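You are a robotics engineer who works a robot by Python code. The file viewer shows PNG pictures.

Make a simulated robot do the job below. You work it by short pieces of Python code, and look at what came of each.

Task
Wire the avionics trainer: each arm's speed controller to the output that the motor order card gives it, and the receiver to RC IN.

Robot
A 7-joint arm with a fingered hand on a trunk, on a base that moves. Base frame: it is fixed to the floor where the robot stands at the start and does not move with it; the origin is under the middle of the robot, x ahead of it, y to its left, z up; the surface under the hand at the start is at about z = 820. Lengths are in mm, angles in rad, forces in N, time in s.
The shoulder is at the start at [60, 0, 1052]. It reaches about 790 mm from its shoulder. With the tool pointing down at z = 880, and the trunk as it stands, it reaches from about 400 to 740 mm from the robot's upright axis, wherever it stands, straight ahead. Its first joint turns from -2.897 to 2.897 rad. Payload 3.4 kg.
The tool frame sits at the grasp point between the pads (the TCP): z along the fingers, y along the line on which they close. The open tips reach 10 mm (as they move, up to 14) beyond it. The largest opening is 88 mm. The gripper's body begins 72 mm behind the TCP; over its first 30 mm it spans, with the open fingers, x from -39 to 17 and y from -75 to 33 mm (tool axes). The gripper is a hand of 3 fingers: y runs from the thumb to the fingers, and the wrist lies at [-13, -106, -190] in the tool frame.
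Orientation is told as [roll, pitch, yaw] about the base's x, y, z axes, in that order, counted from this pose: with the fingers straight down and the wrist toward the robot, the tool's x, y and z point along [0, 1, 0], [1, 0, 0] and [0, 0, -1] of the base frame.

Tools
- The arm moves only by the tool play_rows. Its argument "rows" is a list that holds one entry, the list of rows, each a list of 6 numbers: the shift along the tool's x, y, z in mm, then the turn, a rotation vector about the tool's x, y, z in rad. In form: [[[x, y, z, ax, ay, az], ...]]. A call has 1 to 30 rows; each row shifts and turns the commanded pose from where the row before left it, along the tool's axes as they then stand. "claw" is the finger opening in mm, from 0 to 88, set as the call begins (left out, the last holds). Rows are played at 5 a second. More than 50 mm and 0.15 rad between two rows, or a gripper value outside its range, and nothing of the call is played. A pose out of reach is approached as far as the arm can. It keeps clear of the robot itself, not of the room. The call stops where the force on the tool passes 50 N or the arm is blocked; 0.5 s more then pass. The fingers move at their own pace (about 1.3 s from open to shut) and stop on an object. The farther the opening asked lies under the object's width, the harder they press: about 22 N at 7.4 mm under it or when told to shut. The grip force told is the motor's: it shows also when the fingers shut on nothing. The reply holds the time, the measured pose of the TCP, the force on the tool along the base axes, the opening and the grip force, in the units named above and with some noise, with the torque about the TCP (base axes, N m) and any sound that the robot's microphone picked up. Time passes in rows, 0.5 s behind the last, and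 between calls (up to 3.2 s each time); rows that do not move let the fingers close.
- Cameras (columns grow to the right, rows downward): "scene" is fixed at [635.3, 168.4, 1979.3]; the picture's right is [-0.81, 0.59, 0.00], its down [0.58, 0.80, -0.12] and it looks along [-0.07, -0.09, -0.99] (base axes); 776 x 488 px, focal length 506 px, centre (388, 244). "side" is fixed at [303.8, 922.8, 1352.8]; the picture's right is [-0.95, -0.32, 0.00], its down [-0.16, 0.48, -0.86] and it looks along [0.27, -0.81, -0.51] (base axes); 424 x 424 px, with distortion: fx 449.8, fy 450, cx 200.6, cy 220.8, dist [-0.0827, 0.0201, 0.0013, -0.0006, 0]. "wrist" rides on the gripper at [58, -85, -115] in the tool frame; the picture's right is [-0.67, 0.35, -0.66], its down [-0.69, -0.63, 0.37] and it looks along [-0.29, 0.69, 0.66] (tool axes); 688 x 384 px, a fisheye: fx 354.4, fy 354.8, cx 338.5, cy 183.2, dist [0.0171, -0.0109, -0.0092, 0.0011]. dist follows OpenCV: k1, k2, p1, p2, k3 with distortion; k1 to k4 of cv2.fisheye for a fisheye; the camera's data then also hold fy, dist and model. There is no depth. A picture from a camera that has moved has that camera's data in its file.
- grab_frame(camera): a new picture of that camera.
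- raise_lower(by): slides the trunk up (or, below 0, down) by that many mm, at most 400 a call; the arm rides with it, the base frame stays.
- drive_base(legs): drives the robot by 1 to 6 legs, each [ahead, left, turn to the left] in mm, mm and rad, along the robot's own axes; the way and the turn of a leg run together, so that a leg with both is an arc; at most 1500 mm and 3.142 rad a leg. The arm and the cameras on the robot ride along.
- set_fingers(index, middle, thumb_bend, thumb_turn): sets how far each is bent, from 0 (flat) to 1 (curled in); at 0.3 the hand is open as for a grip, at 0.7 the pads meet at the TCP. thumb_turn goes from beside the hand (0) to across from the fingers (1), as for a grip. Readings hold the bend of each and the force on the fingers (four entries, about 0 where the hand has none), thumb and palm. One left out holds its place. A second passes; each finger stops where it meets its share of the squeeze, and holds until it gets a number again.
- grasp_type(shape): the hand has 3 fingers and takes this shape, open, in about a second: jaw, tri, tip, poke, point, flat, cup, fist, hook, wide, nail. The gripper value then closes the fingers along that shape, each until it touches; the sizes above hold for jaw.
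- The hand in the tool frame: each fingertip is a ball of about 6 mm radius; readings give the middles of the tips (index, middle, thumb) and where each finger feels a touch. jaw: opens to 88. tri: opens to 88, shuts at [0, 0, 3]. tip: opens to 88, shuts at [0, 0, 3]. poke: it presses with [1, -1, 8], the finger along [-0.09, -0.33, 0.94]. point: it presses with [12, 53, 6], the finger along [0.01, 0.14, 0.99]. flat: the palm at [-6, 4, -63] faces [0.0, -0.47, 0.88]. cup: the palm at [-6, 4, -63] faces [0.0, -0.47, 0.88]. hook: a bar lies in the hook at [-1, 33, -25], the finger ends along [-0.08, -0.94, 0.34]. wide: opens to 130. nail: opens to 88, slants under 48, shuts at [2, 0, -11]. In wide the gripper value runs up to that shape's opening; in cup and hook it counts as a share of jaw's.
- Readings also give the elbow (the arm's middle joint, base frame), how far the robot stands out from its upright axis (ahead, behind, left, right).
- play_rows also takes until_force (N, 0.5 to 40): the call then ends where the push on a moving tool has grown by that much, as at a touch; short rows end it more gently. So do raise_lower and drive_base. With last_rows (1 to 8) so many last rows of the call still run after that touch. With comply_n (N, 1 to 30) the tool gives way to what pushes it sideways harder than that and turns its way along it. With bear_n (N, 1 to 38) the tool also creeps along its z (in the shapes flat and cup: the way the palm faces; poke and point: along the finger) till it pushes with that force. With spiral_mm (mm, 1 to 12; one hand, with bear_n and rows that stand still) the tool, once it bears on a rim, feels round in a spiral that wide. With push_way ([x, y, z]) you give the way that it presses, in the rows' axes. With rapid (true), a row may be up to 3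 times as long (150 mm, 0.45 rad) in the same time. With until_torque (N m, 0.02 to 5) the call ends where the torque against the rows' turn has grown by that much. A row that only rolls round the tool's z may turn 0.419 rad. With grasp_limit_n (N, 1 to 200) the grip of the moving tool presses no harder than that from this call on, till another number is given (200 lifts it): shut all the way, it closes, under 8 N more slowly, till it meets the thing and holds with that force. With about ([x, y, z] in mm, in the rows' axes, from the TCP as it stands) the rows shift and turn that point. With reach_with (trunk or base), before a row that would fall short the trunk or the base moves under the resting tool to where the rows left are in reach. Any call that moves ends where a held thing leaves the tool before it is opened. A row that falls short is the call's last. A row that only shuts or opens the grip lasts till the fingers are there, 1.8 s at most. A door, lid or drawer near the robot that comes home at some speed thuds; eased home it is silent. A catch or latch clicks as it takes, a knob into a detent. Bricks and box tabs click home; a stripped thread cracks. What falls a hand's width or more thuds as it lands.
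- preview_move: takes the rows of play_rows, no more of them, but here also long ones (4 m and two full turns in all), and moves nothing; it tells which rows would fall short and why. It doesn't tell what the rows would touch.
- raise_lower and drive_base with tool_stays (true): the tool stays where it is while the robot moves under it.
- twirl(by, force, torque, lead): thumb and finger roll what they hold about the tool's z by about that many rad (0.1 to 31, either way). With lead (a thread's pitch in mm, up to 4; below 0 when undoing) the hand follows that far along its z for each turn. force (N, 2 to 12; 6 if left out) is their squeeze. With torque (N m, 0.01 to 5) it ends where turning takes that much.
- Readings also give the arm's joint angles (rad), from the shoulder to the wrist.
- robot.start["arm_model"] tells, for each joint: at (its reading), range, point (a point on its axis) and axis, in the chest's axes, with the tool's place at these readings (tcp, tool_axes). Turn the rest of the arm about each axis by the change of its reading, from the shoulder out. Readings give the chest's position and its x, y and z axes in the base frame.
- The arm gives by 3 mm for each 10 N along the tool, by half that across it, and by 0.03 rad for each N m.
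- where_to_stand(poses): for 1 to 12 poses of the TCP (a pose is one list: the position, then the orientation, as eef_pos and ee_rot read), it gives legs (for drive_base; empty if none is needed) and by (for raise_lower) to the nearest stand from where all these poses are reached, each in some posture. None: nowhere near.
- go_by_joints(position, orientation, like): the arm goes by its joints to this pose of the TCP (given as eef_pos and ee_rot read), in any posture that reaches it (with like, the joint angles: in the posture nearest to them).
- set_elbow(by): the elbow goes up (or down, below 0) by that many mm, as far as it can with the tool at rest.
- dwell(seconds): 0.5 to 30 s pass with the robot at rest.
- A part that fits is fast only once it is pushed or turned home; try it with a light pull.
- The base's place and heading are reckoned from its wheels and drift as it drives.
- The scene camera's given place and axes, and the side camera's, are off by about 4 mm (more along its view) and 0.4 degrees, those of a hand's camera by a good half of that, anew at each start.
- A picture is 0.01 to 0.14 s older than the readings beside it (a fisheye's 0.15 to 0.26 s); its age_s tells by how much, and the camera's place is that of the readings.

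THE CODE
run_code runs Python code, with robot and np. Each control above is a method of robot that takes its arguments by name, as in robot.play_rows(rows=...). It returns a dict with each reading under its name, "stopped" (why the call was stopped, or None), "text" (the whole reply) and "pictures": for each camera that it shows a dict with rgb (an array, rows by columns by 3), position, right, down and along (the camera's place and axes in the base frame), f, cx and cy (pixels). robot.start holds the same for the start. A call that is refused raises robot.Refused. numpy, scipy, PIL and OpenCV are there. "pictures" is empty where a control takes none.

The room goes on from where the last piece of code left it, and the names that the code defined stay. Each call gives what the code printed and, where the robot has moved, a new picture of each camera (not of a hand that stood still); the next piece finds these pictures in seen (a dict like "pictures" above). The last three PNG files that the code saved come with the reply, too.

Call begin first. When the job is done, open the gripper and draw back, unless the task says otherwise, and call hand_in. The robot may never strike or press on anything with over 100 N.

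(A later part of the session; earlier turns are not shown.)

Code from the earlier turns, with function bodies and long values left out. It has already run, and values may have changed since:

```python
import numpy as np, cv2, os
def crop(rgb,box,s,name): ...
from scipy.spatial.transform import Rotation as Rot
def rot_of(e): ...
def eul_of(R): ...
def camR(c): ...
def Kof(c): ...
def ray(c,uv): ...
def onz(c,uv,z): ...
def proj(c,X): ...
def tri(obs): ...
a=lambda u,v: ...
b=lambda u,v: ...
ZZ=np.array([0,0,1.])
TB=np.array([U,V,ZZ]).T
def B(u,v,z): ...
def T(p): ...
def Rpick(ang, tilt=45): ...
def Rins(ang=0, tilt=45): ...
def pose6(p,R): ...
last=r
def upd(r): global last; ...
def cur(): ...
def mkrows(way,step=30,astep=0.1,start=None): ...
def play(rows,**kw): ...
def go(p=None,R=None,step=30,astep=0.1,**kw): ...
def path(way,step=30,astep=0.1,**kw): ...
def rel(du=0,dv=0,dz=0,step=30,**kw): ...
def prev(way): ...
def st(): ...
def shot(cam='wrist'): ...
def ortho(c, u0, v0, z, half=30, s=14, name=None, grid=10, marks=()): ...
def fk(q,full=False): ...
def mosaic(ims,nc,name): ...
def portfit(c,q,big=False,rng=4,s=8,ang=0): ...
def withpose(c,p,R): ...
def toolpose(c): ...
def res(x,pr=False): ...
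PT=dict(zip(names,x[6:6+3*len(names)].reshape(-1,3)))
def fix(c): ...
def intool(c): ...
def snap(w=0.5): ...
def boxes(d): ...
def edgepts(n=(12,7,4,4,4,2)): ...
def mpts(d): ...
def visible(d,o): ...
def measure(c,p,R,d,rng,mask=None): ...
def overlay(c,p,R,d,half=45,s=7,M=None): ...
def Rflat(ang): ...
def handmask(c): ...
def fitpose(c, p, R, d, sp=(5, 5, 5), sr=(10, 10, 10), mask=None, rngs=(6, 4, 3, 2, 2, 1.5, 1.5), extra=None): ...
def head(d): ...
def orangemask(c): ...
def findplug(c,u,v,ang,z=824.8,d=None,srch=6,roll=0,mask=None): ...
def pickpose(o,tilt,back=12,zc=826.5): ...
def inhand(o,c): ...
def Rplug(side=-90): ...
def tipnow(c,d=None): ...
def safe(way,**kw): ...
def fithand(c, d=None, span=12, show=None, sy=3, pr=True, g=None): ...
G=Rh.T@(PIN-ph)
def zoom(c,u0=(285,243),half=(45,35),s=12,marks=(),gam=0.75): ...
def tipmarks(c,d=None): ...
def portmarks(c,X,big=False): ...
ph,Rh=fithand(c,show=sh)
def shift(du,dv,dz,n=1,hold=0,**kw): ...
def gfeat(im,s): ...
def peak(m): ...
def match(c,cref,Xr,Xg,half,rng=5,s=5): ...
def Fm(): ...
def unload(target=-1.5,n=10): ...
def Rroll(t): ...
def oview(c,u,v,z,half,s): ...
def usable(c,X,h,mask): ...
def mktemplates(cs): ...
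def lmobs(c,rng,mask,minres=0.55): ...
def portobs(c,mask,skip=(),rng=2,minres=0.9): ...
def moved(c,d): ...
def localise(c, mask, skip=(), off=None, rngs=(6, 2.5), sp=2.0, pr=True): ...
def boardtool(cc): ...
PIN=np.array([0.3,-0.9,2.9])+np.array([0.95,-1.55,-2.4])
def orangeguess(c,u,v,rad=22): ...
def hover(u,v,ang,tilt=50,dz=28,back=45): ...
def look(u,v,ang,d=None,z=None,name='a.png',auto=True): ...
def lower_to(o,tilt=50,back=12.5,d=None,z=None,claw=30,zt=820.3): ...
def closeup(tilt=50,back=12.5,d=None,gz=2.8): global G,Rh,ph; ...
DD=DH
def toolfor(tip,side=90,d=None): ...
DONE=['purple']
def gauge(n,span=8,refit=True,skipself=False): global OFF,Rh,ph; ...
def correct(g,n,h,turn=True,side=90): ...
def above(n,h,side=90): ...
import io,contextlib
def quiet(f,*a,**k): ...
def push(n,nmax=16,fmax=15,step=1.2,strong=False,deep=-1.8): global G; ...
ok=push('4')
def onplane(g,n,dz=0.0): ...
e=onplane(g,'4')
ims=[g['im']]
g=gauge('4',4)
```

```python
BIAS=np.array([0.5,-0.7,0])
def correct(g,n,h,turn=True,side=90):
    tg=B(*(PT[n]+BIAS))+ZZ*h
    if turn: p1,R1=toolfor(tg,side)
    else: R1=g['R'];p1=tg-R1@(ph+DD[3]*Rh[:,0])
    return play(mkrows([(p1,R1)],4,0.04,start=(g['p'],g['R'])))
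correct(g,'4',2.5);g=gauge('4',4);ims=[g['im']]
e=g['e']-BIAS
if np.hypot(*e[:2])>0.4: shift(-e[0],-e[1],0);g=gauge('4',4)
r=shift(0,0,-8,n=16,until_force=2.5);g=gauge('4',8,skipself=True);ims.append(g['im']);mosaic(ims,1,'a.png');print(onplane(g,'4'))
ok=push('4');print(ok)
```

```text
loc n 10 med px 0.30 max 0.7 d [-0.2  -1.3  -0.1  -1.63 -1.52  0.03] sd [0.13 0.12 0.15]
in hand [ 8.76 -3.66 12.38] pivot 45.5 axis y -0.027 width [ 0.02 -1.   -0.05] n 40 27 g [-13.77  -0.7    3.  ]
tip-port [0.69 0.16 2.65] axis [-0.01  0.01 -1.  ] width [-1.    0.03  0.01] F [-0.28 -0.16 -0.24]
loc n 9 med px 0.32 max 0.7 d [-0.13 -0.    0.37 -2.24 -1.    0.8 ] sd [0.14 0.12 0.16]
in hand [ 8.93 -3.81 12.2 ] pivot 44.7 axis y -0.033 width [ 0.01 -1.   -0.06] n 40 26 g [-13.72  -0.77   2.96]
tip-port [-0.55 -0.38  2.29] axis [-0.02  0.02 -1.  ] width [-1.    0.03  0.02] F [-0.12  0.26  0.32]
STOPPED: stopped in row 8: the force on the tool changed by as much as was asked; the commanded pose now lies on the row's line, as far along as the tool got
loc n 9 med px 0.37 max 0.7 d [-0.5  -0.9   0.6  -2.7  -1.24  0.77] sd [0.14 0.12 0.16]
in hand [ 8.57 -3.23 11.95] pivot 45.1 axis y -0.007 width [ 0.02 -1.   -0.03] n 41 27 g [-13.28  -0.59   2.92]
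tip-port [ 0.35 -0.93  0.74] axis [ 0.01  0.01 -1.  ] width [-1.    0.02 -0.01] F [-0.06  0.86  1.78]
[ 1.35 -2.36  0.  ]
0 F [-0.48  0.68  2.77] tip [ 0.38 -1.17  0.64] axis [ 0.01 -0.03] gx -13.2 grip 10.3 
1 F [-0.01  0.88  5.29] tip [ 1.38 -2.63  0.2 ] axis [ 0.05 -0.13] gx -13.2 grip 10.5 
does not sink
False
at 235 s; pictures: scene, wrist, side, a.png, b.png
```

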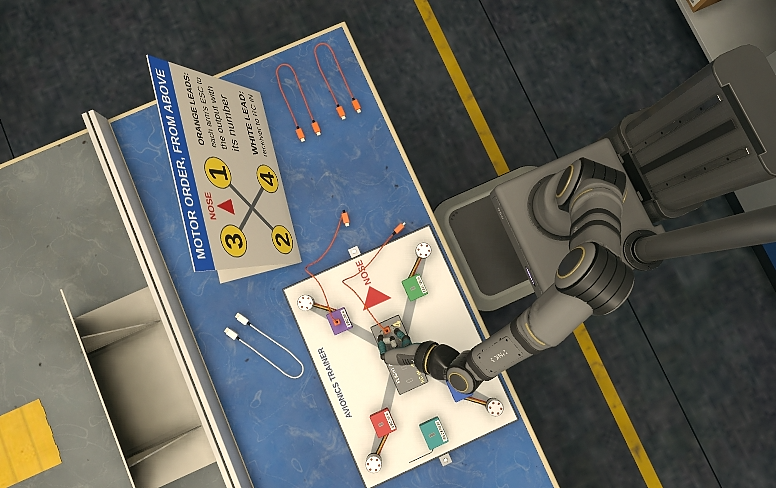

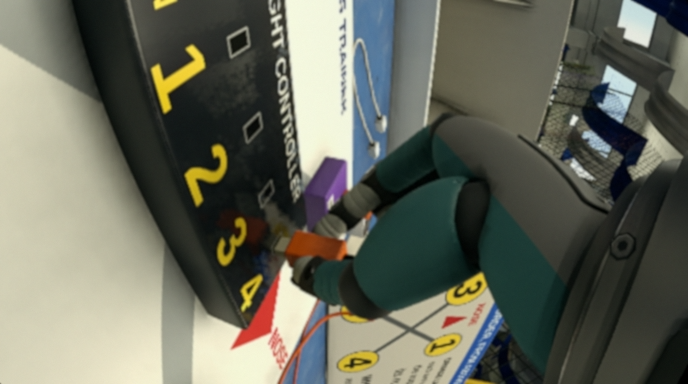

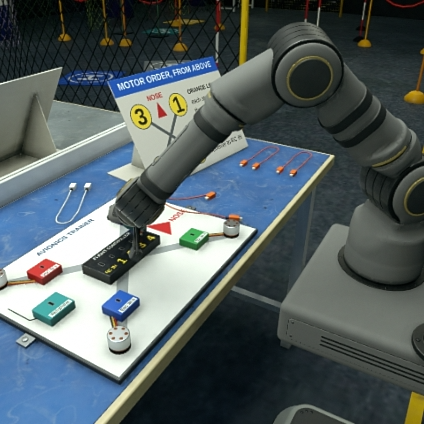

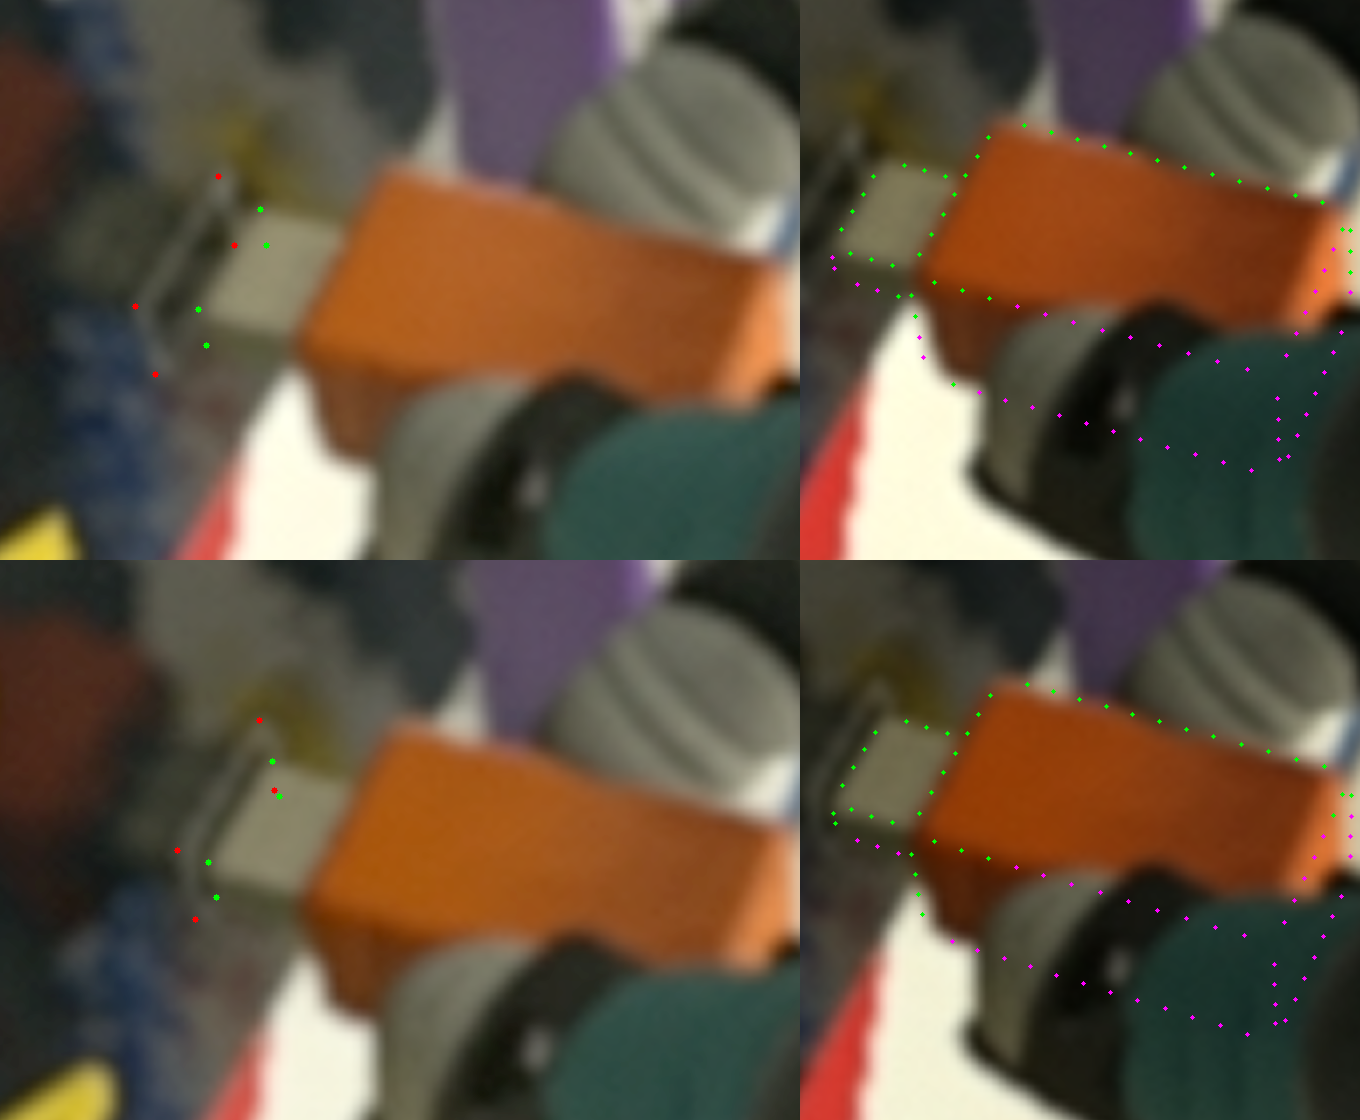

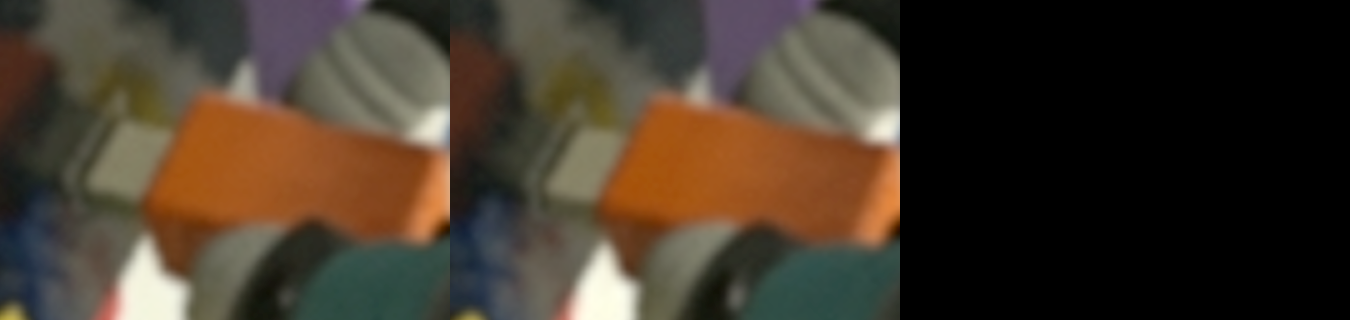

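```python
shift(0,0,6,n=3);g=gauge('4',8)
BIAS=np.array([-0.6,0.8,0])
correct(g,'4',3);g=gauge('4',4);ims=[g['im']]
e=g['e']-BIAS
if np.hypot(*e[:2])>0.4: shift(-e[0],-e[1],0);g=gauge('4',4)
r=shift(0,0,-8,n=16,until_force=2.5);g=gauge('4',8,skipself=True);ims.append(g['im']);mosaic(ims,1,'a.png');print(onplane(g,'4'))
```

```text
loc n 9 med px 0.32 max 0.6 d [-0.33 -1.08  0.33 -1.87 -0.53 -0.29] sd [0.14 0.12 0.16]
in hand [ 9.33 -3.6  12.18] pivot 43.8 axis y -0.027 width [ 0.03 -1.   -0.07] n 42 27 g [-13.94  -0.55   2.9 ]
tip-port [-0.86 -0.17  2.41] axis [-0.01  0.04 -1.  ] width [-1.    0.06  0.02] F [ 0.17 -0.06 -0.1 ]
loc n 9 med px 0.38 max 0.7 d [-0.7  -0.75  0.02 -1.37 -1.16  0.91] sd [0.14 0.13 0.16]
in hand [ 9.13 -3.16 12.34] pivot 45.0 axis y -0.006 width [ 0.05 -1.   -0.06] n 44 29 g [-13.95  -0.4    2.83]
tip-port [-0.1   0.93  3.1 ] axis [ 0.01 -0.02 -1.  ] width [-1.   -0.   -0.01] F [ 0.17 -0.04 -0.19]
loc n 9 med px 0.43 max 0.6 d [-0.08 -1.06  0.76 -1.97 -1.53  0.7 ] sd [0.16 0.14 0.16]
in hand [ 8.41 -3.27 13.04] pivot 48.3 axis y -0.004 width [-0.02 -1.    0.01] n 40 31 g [-14.13  -0.81   2.97]
tip-port [-0.06 -1.03  3.32] axis [ 0.03 -0.08 -1.  ] width [-1.   -0.09 -0.02] F [-0.13  0.18 -0.06]
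STOPPED: stopped in row 13: the force on the tool changed by as much as was asked; the commanded pose now lies on the row's line, as far along as the tool got
loc n 7 med px 0.38 max 0.7 d [-0.18 -0.93  0.2  -2.02 -0.99  1.55] sd [0.16 0.15 0.16]
in hand [ 8.34 -3.06 13.12] pivot 48.4 axis y 0.000 width [ 0. -1. -0.] n 45 31 g [-14.14  -0.61   3.09]
tip-port [ 0.28 -0.42 -0.65] axis [ 0.03 -0.08 -1.  ] width [-1.   -0.08 -0.03] F [-0.46  0.08  1.  ]
[-0.77  0.92  0.  ]
at 244 s; pictures: scene, wrist, side, a.png
```

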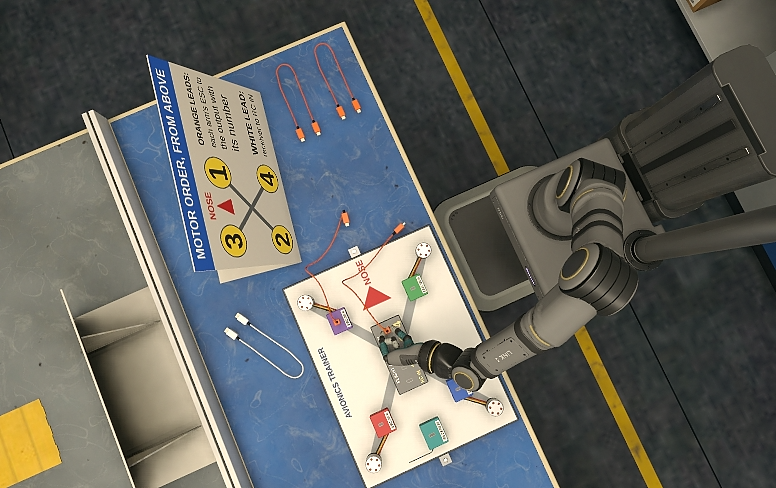

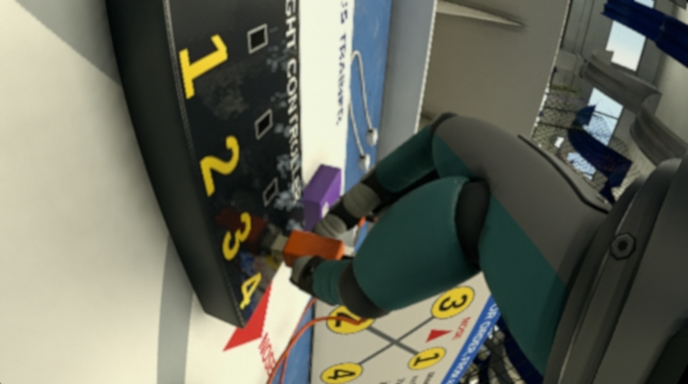

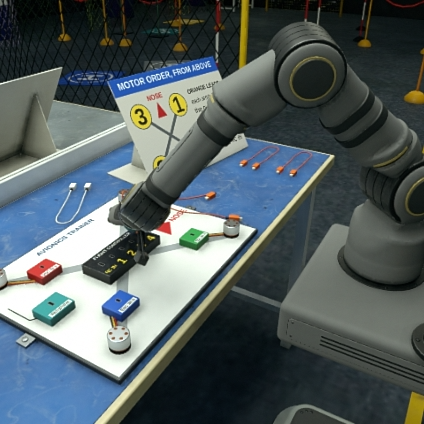

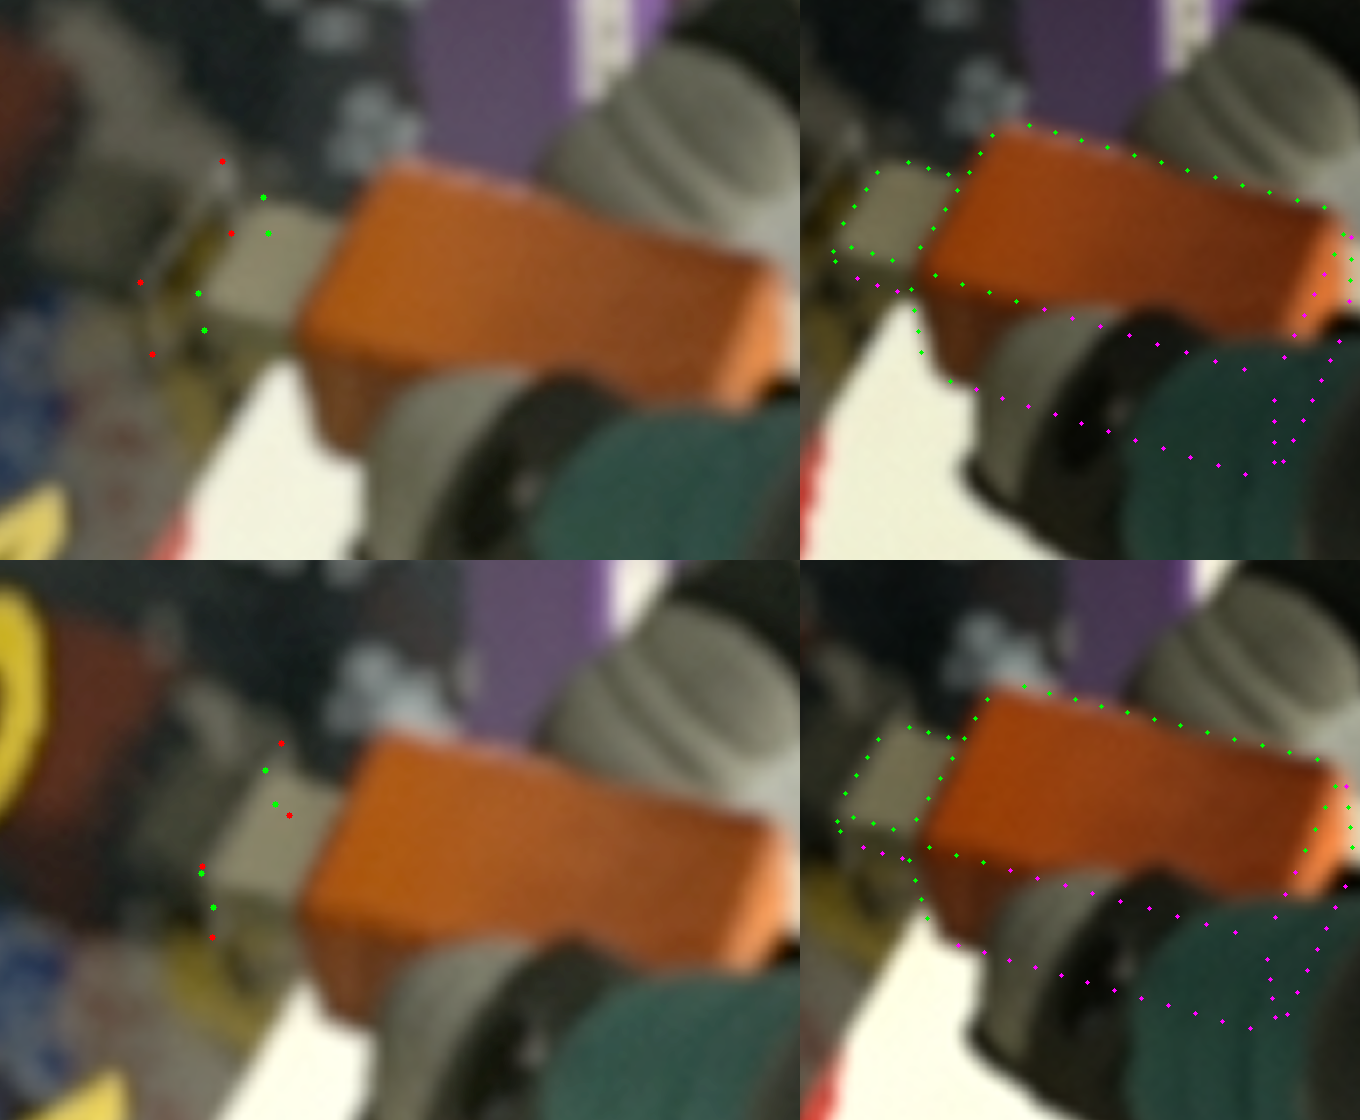

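```python
print('tool y',T(g['R'][:,1]),'z',T(g['R'][:,2]))
def turn_about_tip(g,w,**kw):
    # w: rotation vector in the table frame
    Q=Rot.from_rotvec(TB@np.array(w,float)).as_matrix();tip=g['p']+g['R']@(ph+DD[3]*Rh[:,0])
    return play(mkrows([(tip+Q@(g['p']-tip),Q@g['R'])],0.7,0.015,start=(g['p'],g['R']))+[[0]*6]*2,**kw)
turn_about_tip(g,[0.06,0.02,-0.05]);g=gauge('4',4,skipself=True);print('tool y',T(g['R'][:,1]),'z',T(g['R'][:,2]))
ok=push('4',step=1.0);print(ok)
```

```text
tool y [1.   0.08 0.03] z [ 0.07 -0.72 -0.69]
loc n 9 med px 0.35 max 0.7 d [-1.08 -0.16 -0.28 -2.08 -0.79  2.04] sd [0.14 0.12 0.16]
in hand [ 8.65 -3.77 12.4 ] pivot 46.1 axis y -0.029 width [-0.   -1.   -0.04] n 41 28 g [-13.74  -0.85   2.94]
tip-port [-0.3  -0.09 -0.52] axis [-0.02  0.01 -1.  ] width [-1.    0.    0.02] F [-0.92  0.95  1.54]
tool y [1.   0.02 0.  ] z [ 0.02 -0.68 -0.73]
0 F [-0.6   0.56  3.19] tip [-0.01 -0.39 -0.61] axis [0.   0.01] gx -13.3 grip 10.2 
1 F [-0.16  0.98  4.72] tip [ 0.46 -1.08 -0.79] axis [ 0.02 -0.05] gx -13.2 grip 10.0 
2 F [1.13 0.53 3.95] tip [ 0.47 -1.05 -0.91] axis [ 0.05 -0.04] gx -13.3 grip 10.0 
3 F [0.46 1.04 6.3 ] tip [ 0.61 -1.23 -1.17] axis [ 0.02 -0.05] gx -12.9 grip 10.2 
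does not sink
False
at 253 s; pictures: scene, wrist, side, b.png
```

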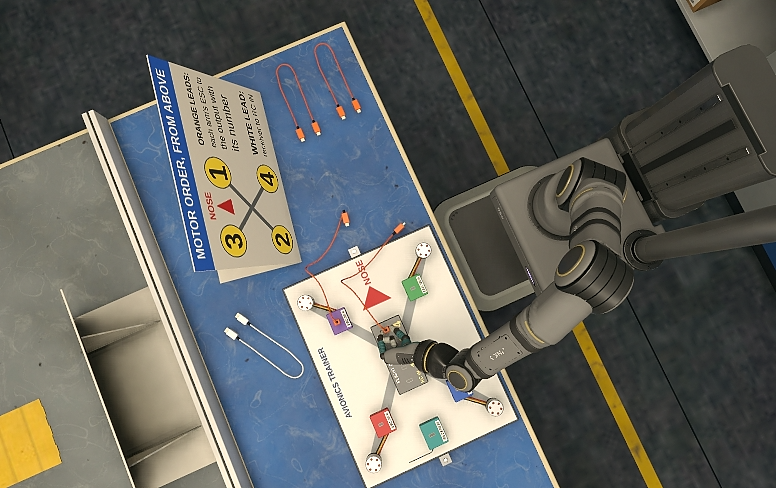

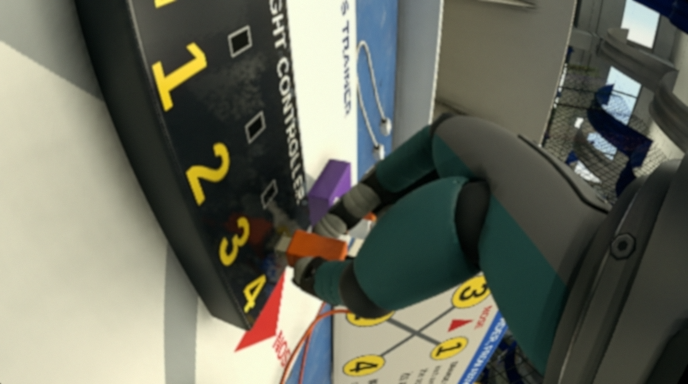

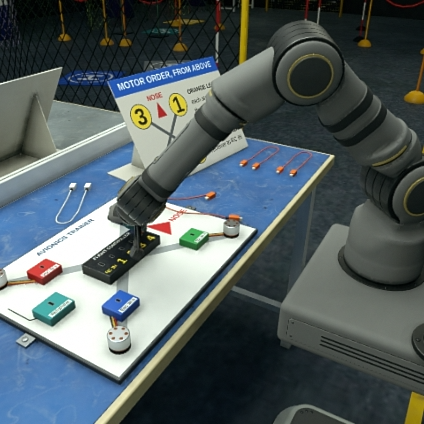

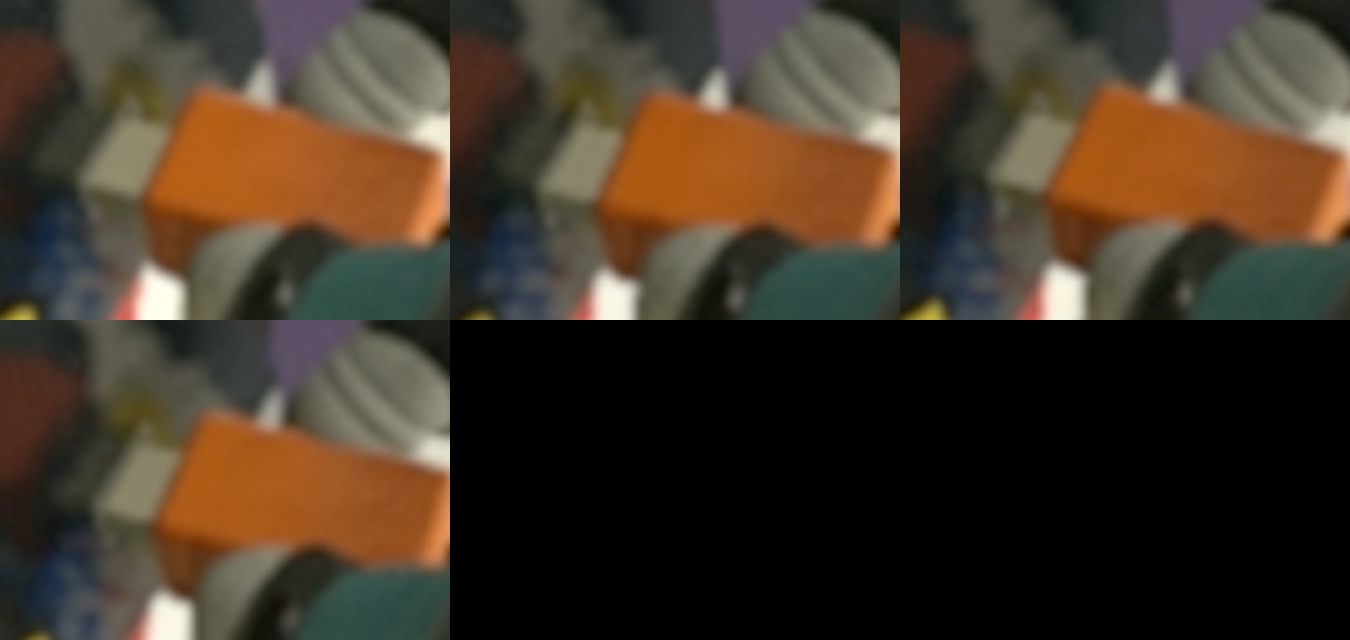

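```python
def rep(tag):
    global g
    F=Fm();M=T(last['moment']);g=quiet(gauge,'4',4,skipself=True);print(tag,'F',F,'tip',g['e'],'axis',g['ax'][:2],'tool y',T(g['R'][:,1])[1:],'pinch',T(g['p']+g['R']@PIN)-PT['4'],last.get('heard') or '')
rep('start')
for du,dv in [(0,-1.5),(0,-1.0),(0,1.5),(1.2,0),(-2.4,0),(1.2,0)]:
    shift(du,dv,0,n=2,hold=3);rep((du,dv))
for a_ in(0.05,-0.1,0.05):
    turn_about_tip(g,[0,0,a_]);rep(a_)
mosaic([g['im']],1,'a.png')
```

```text
start F [0.13 0.68 6.75] tip [ 0.95 -1.62 -1.24] axis [ 0.04 -0.07] tool y [0.02 0.01] pinch [ 0.86  2.72 18.41] 
(0, -1.5) F [0.3  1.08 5.95] tip [ 1.16 -1.66 -1.44] axis [ 0.04 -0.05] tool y [0.03 0.01] pinch [ 0.99  2.27 18.49] 
(0, -1.0) F [0.12 0.72 6.13] tip [ 1.57 -2.08 -1.84] axis [ 0.07 -0.02] tool y [0.03 0.01] pinch [ 0.83  1.29 18.32] 
(0, 1.5) F [0.1  0.55 6.41] tip [ 1.79 -2.21 -1.77] axis [ 0.09 -0.1 ] tool y [0.02 0.01] pinch [ 0.74  2.68 17.73] 
(1.2, 0) F [-1.1   0.37  5.91] tip [ 1.58 -2.17 -1.79] axis [ 0.04 -0.09] tool y [0.02 0.01] pinch [ 1.68  2.42 17.74] 
(-2.4, 0) F [0.43 0.62 6.07] tip [ 1.68 -2.48 -2.  ] axis [ 0.12 -0.09] tool y [0.02 0.01] pinch [-0.11  2.26 17.78] 
(1.2, 0) F [0.23 0.51 6.09] tip [ 1.08 -0.87 -2.47] axis [ 0.07 -0.01] tool y [0.03 0.01] pinch [ 0.29  2.28 17.77] 
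0.05 F [0.56 0.64 4.25] tip [-0.58  1.48 -2.42] axis [-0.02  0.09] tool y [0.07 0.01] pinch [ 0.78  2.58 17.9 ] 
-0.1 F [0.49 0.34 3.34] tip [ 1.23 -1.41 -2.37] axis [ 0.04 -0.04] tool y [-0.02  0.01] pinch [ 1.95  2.47 17.47] 
0.05 F [-0.64  0.45  5.18] tip [ 1.12 -0.88 -2.46] axis [ 0.04 -0.01] tool y [0.03 0.01] pinch [ 1.69  2.31 17.59]
at 269 s; pictures: scene, wrist, side, a.png
```

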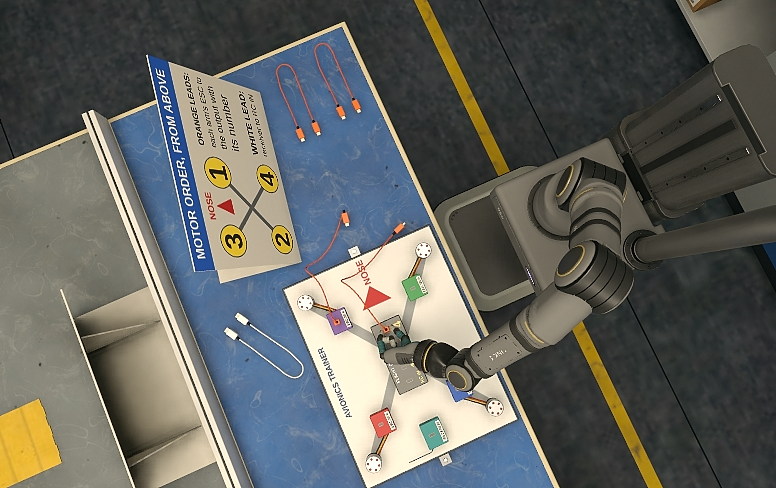

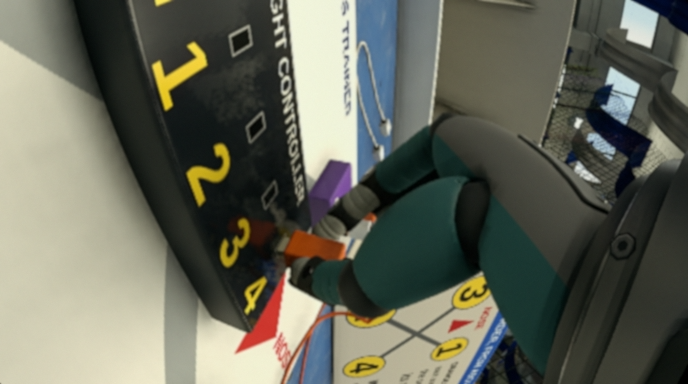

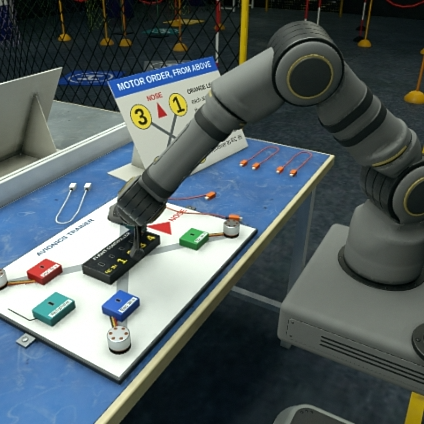

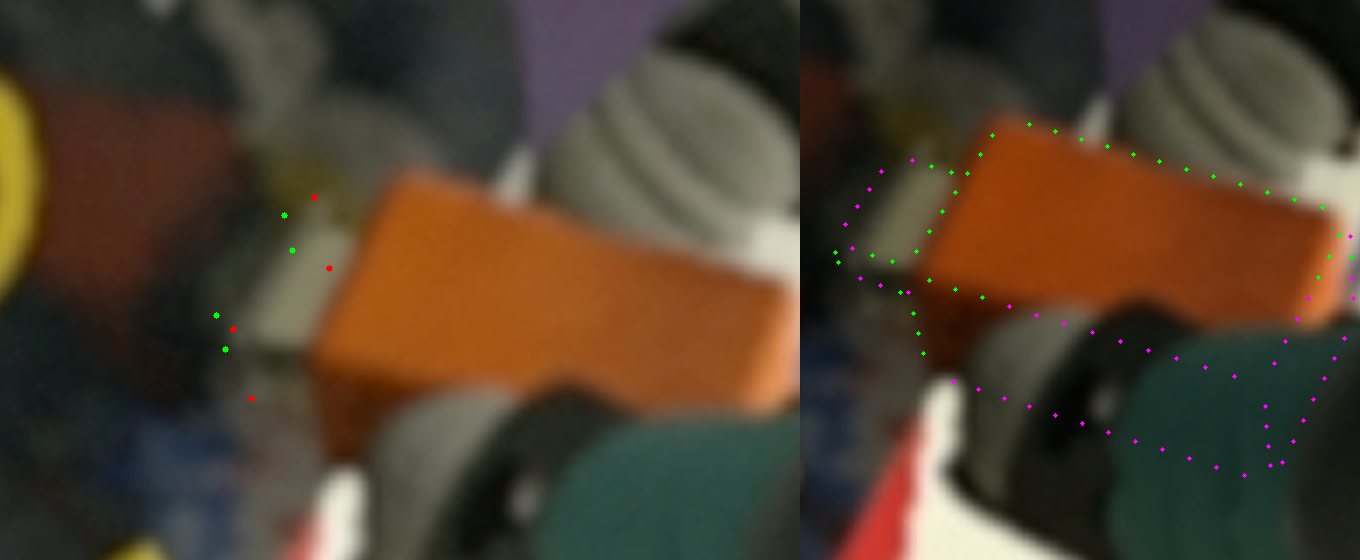

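```python
def push(n,nmax=16,fmax=15,step=1.2,strong=False,fcheck=7.0):
    global G
    zs=[];snapped=False
    for k in range(nmax):
        r=shift(0,0,-step,n=2,hold=3);F=Fm();hd=r.get('heard')
        g=quiet(gauge,n,4,skipself=True);G[0]=0.5*G[0]+0.5*(Rh.T@(PIN-ph))[0]
        print(k,'F',F,'tip',g['e'],'axis',g['ax'][:2],'pinch',T(g['p']+g['R']@PIN)-PT[n],'gx %.1f'%G[0],'grip',r['grasp_force'],hd or '');zs.append(zoom(g['c'],u0=(300,243),half=(45,32),s=5))
        if hd: snapped=True
        if snapped and F[2]>9: break
        if F[2]>fmax: break
        if not snapped and ((F[2]>3 and g['e'][2]>0.1) or (F[2]>fcheck and g['e'][2]>-1.0) or np.hypot(*g['ax'][:2])>0.25): print('does not sink');break
        if not strong and F[2]>5: play([[0]*6],grasp_limit_n=17);strong=True
        L_=F[:2]-[0,0.1*F[2]]
        if np.hypot(*L_)>1.0: shift(*np.clip(L_*0.18,-.5,.5),0)
    mosaic(zs[-12:],3,'b.png');return snapped
ok=push('4');print(ok)
```

```text
0 F [0.26 0.25 5.53] tip [ 0.49 -0.43 -2.45] axis [0.03 0.  ] pinch [ 1.22  2.61 17.46] gx -12.8 grip 10.0 
1 F [1.02 1.3  7.45] tip [ 1.77 -1.48 -2.46] axis [ 0.08 -0.06] pinch [ 0.93  2.75 16.56] gx -12.4 grip 16.7 
2 F [-0.13  0.87  8.11] tip [ 1.87 -1.56 -2.62] axis [ 0.06 -0.06] pinch [ 1.19  2.63 16.41] gx -12.2 grip 17.0 
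3 F [0.05 1.34 9.98] tip [ 1.27 -1.26 -3.03] axis [ 0.02 -0.06] pinch [ 1.47  2.93 15.67] gx -12.0 grip 17.3 
SOUND heard snap
4 F [-0.82  0.95  8.43] tip [ 1.01 -0.36 -6.23] axis [ 0.03 -0.03] pinch [ 1.27  3.01 13.55] gx -12.3 grip 16.8 snap
5 F [-0.44  1.84  8.56] tip [ 0.81  0.18 -6.48] axis [0.02 0.01] pinch [ 1.06  2.96 13.32] gx -12.4 grip 17.2 
6 F [-0.57  2.84 12.36] tip [ 0.    1.18 -6.82] axis [-0.    0.05] pinch [ 0.36  3.22 12.13] gx -12.0 grip 16.7 
True
at 282 s; pictures: scene, wrist, side, b.png
```

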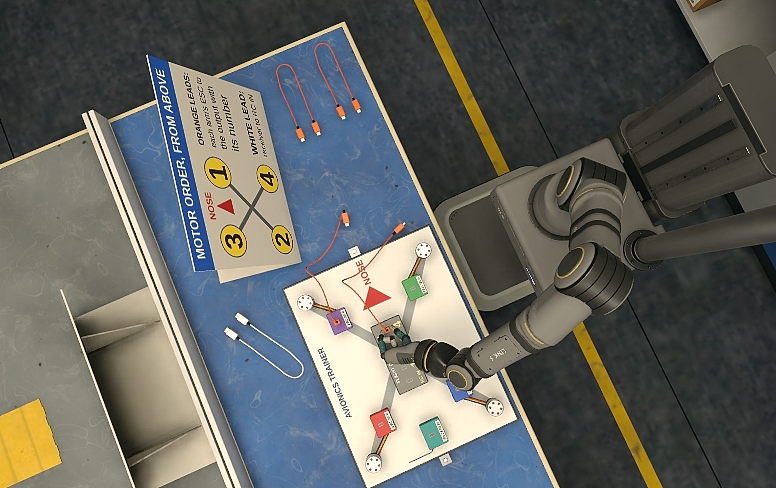

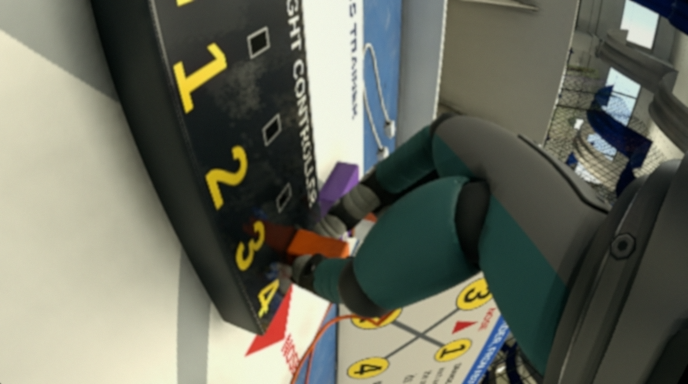

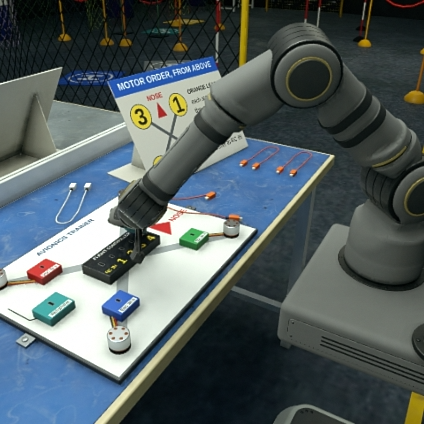

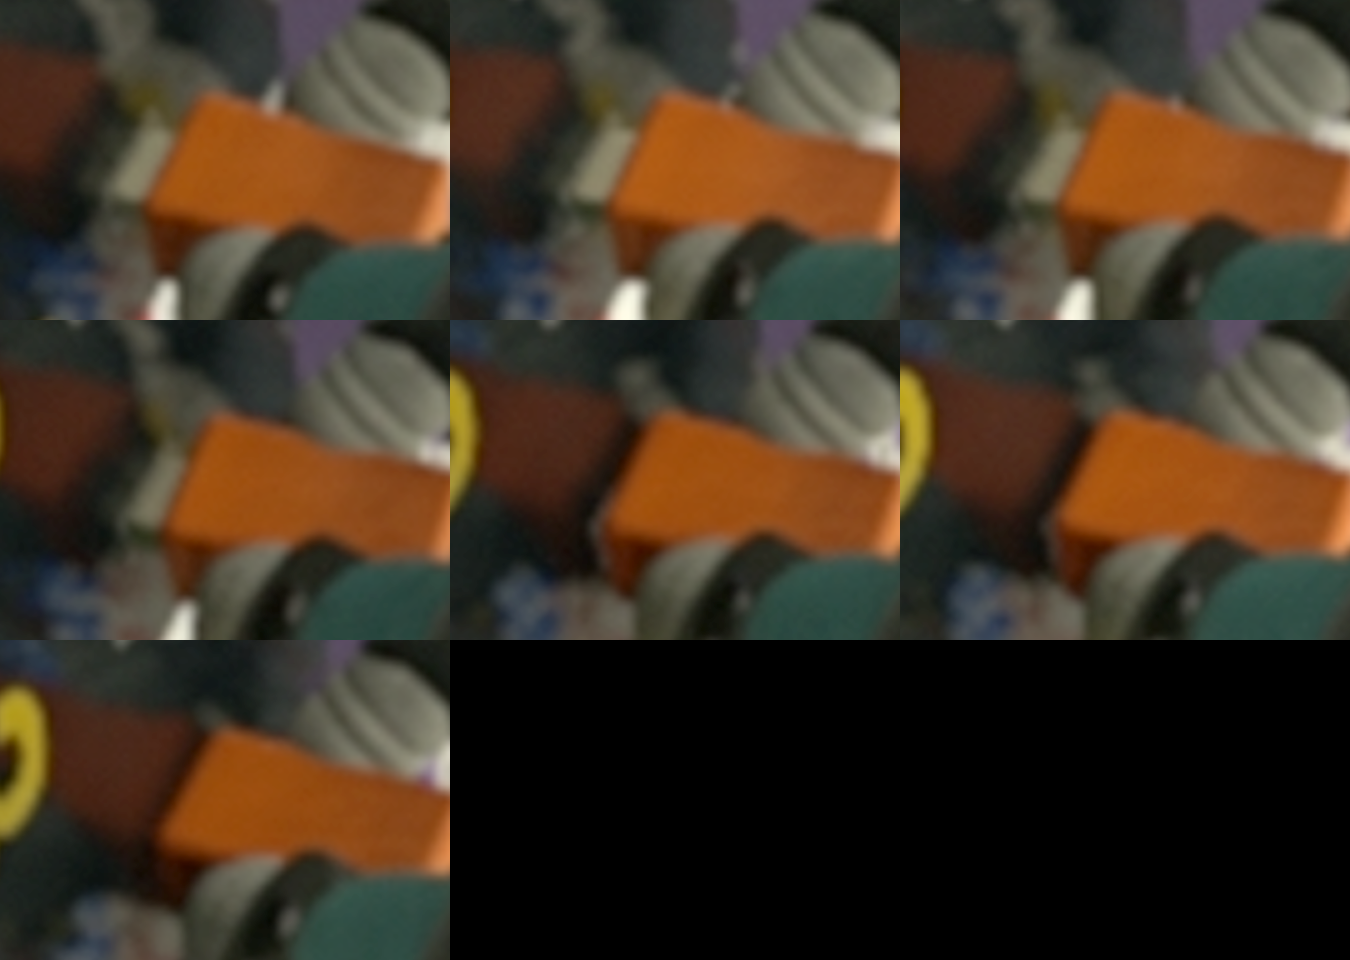

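```python
def release(n,up=50,dv=15):
    quiet(unload,-1.5);print('pull',Fm());c=snap(0);z1=zoom(c,u0=(300,243),half=(45,35),s=6)
    shift(0,0,-0.5)
    play([[0]*6]*4,claw=28,grasp_limit_n=10)
    play([[0,0,-4,0,0,0]]*4);c=snap();st();z2=zoom(c,u0=(290,255),half=(45,35),s=6)
    play([[0,0,-5,0,0,0]]*4);rel(dv=dv,dz=up);DONE.append(n);mosaic([z1,z2],2,'b.png')
shift(0,0.3,-1.0,n=2,hold=3);print(Fm())
release('4');c=snap()
crop(shot('scene')['rgb'],(280,180,460,400),5,'a.png')
```

```text
[-1.98  2.08 13.68]
pull [ 1.04  0.62 -2.47]
t 293.6 TCP(uvz) [607.84 375.38 880.9 ] zax [ 0.02 -0.68 -0.74] yax [1.   0.03 0.  ] F [-0.26 -0.58  0.18] w 29.1 g 0.0
   q [-0.782, 0.658, -0.262, 1.787, -1.176, 0.819, 1.208] elbow [ 289.91  397.87 1239.6 ] tips [-0.3, 20.1, 3.4] [0.8, -20.9, 2.7]
at 296 s; pictures: scene, wrist, side, b.png, a.png
```

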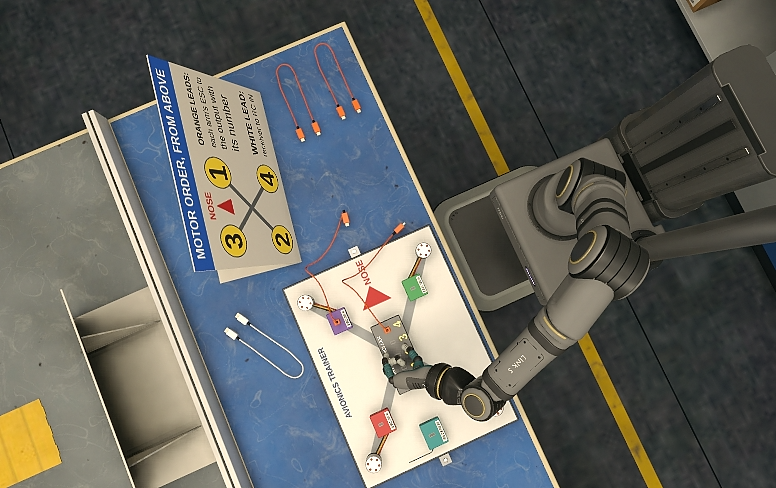

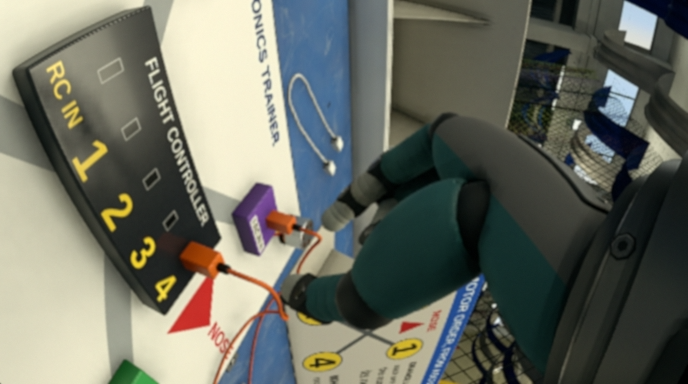

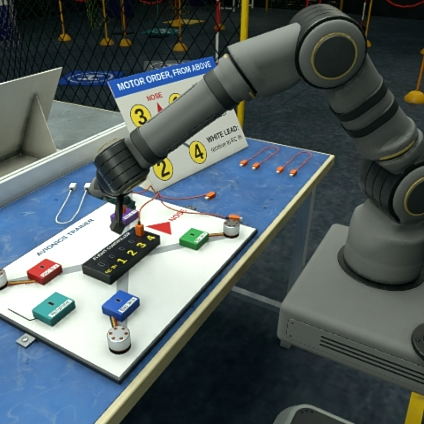

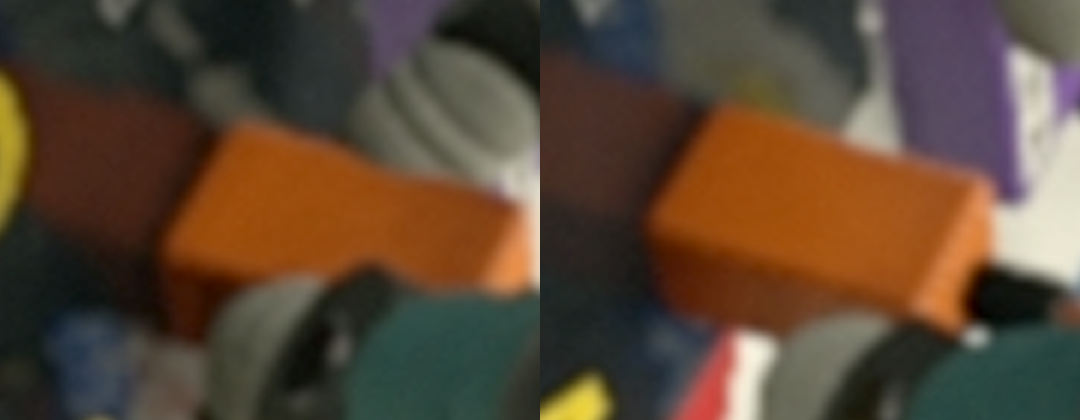

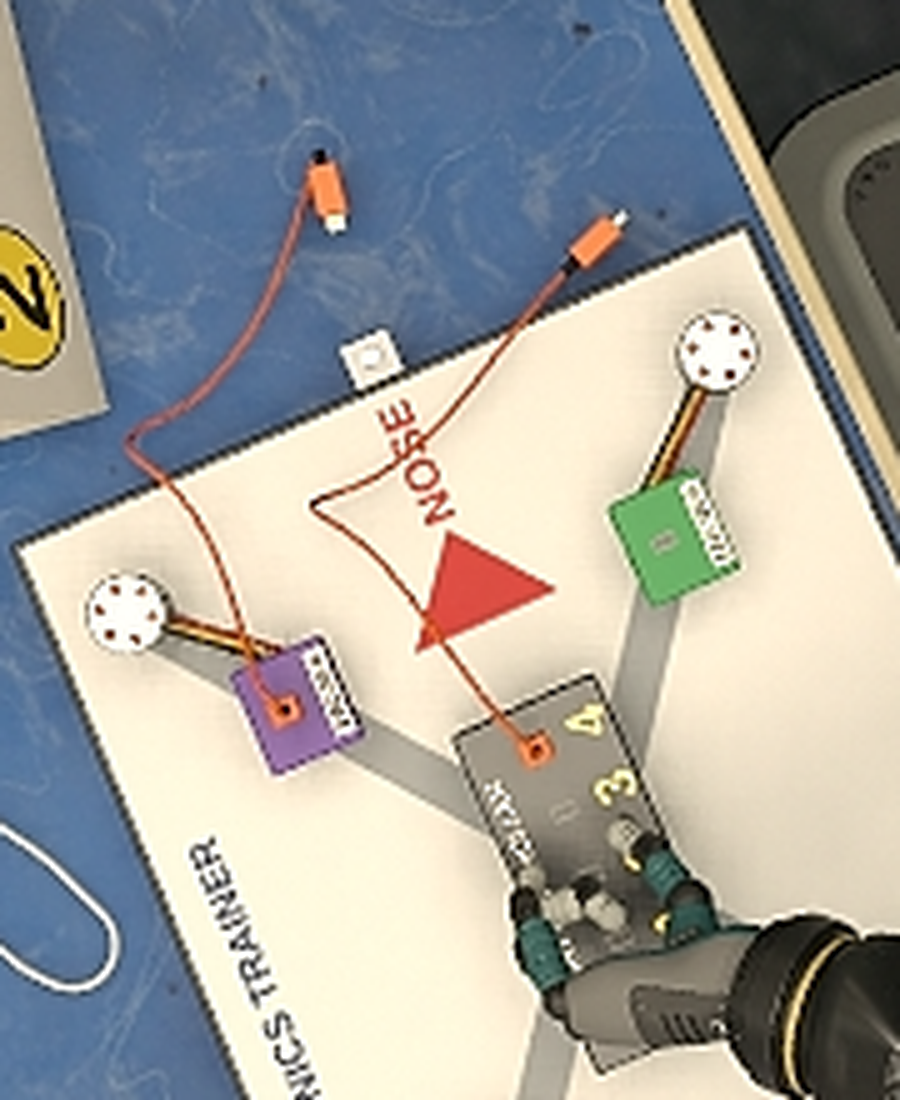

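```python
safe([(B(600,380,990),Rroll(-10)),(B(580,200,990),Rroll(30)),(B(585,70,930),Rpick(82,50)),hover(592,100,82,dz=35,back=50)]);st()
c,o=look(592,100,82)
```

```text
t 301.0 TCP(uvz) [585.12  50.35 860.  ] zax [ 0.1   0.76 -0.64] yax [ 0.99 -0.14  0.  ] F [ 0.82 -0.95 -0.3 ] w 29.1 g 0.0
   q [0.716, 0.976, -0.202, 1.41, 1.36, 1.253, -1.213] elbow [ 322.91  110.86 1168.7 ] tips [-0.3, 20.1, 3.4] [0.8, -20.9, 2.7]
plug front [592.95 104.22 825.18] head 80.5 66 55
at 302 s; pictures: scene, wrist, side, a.png
```

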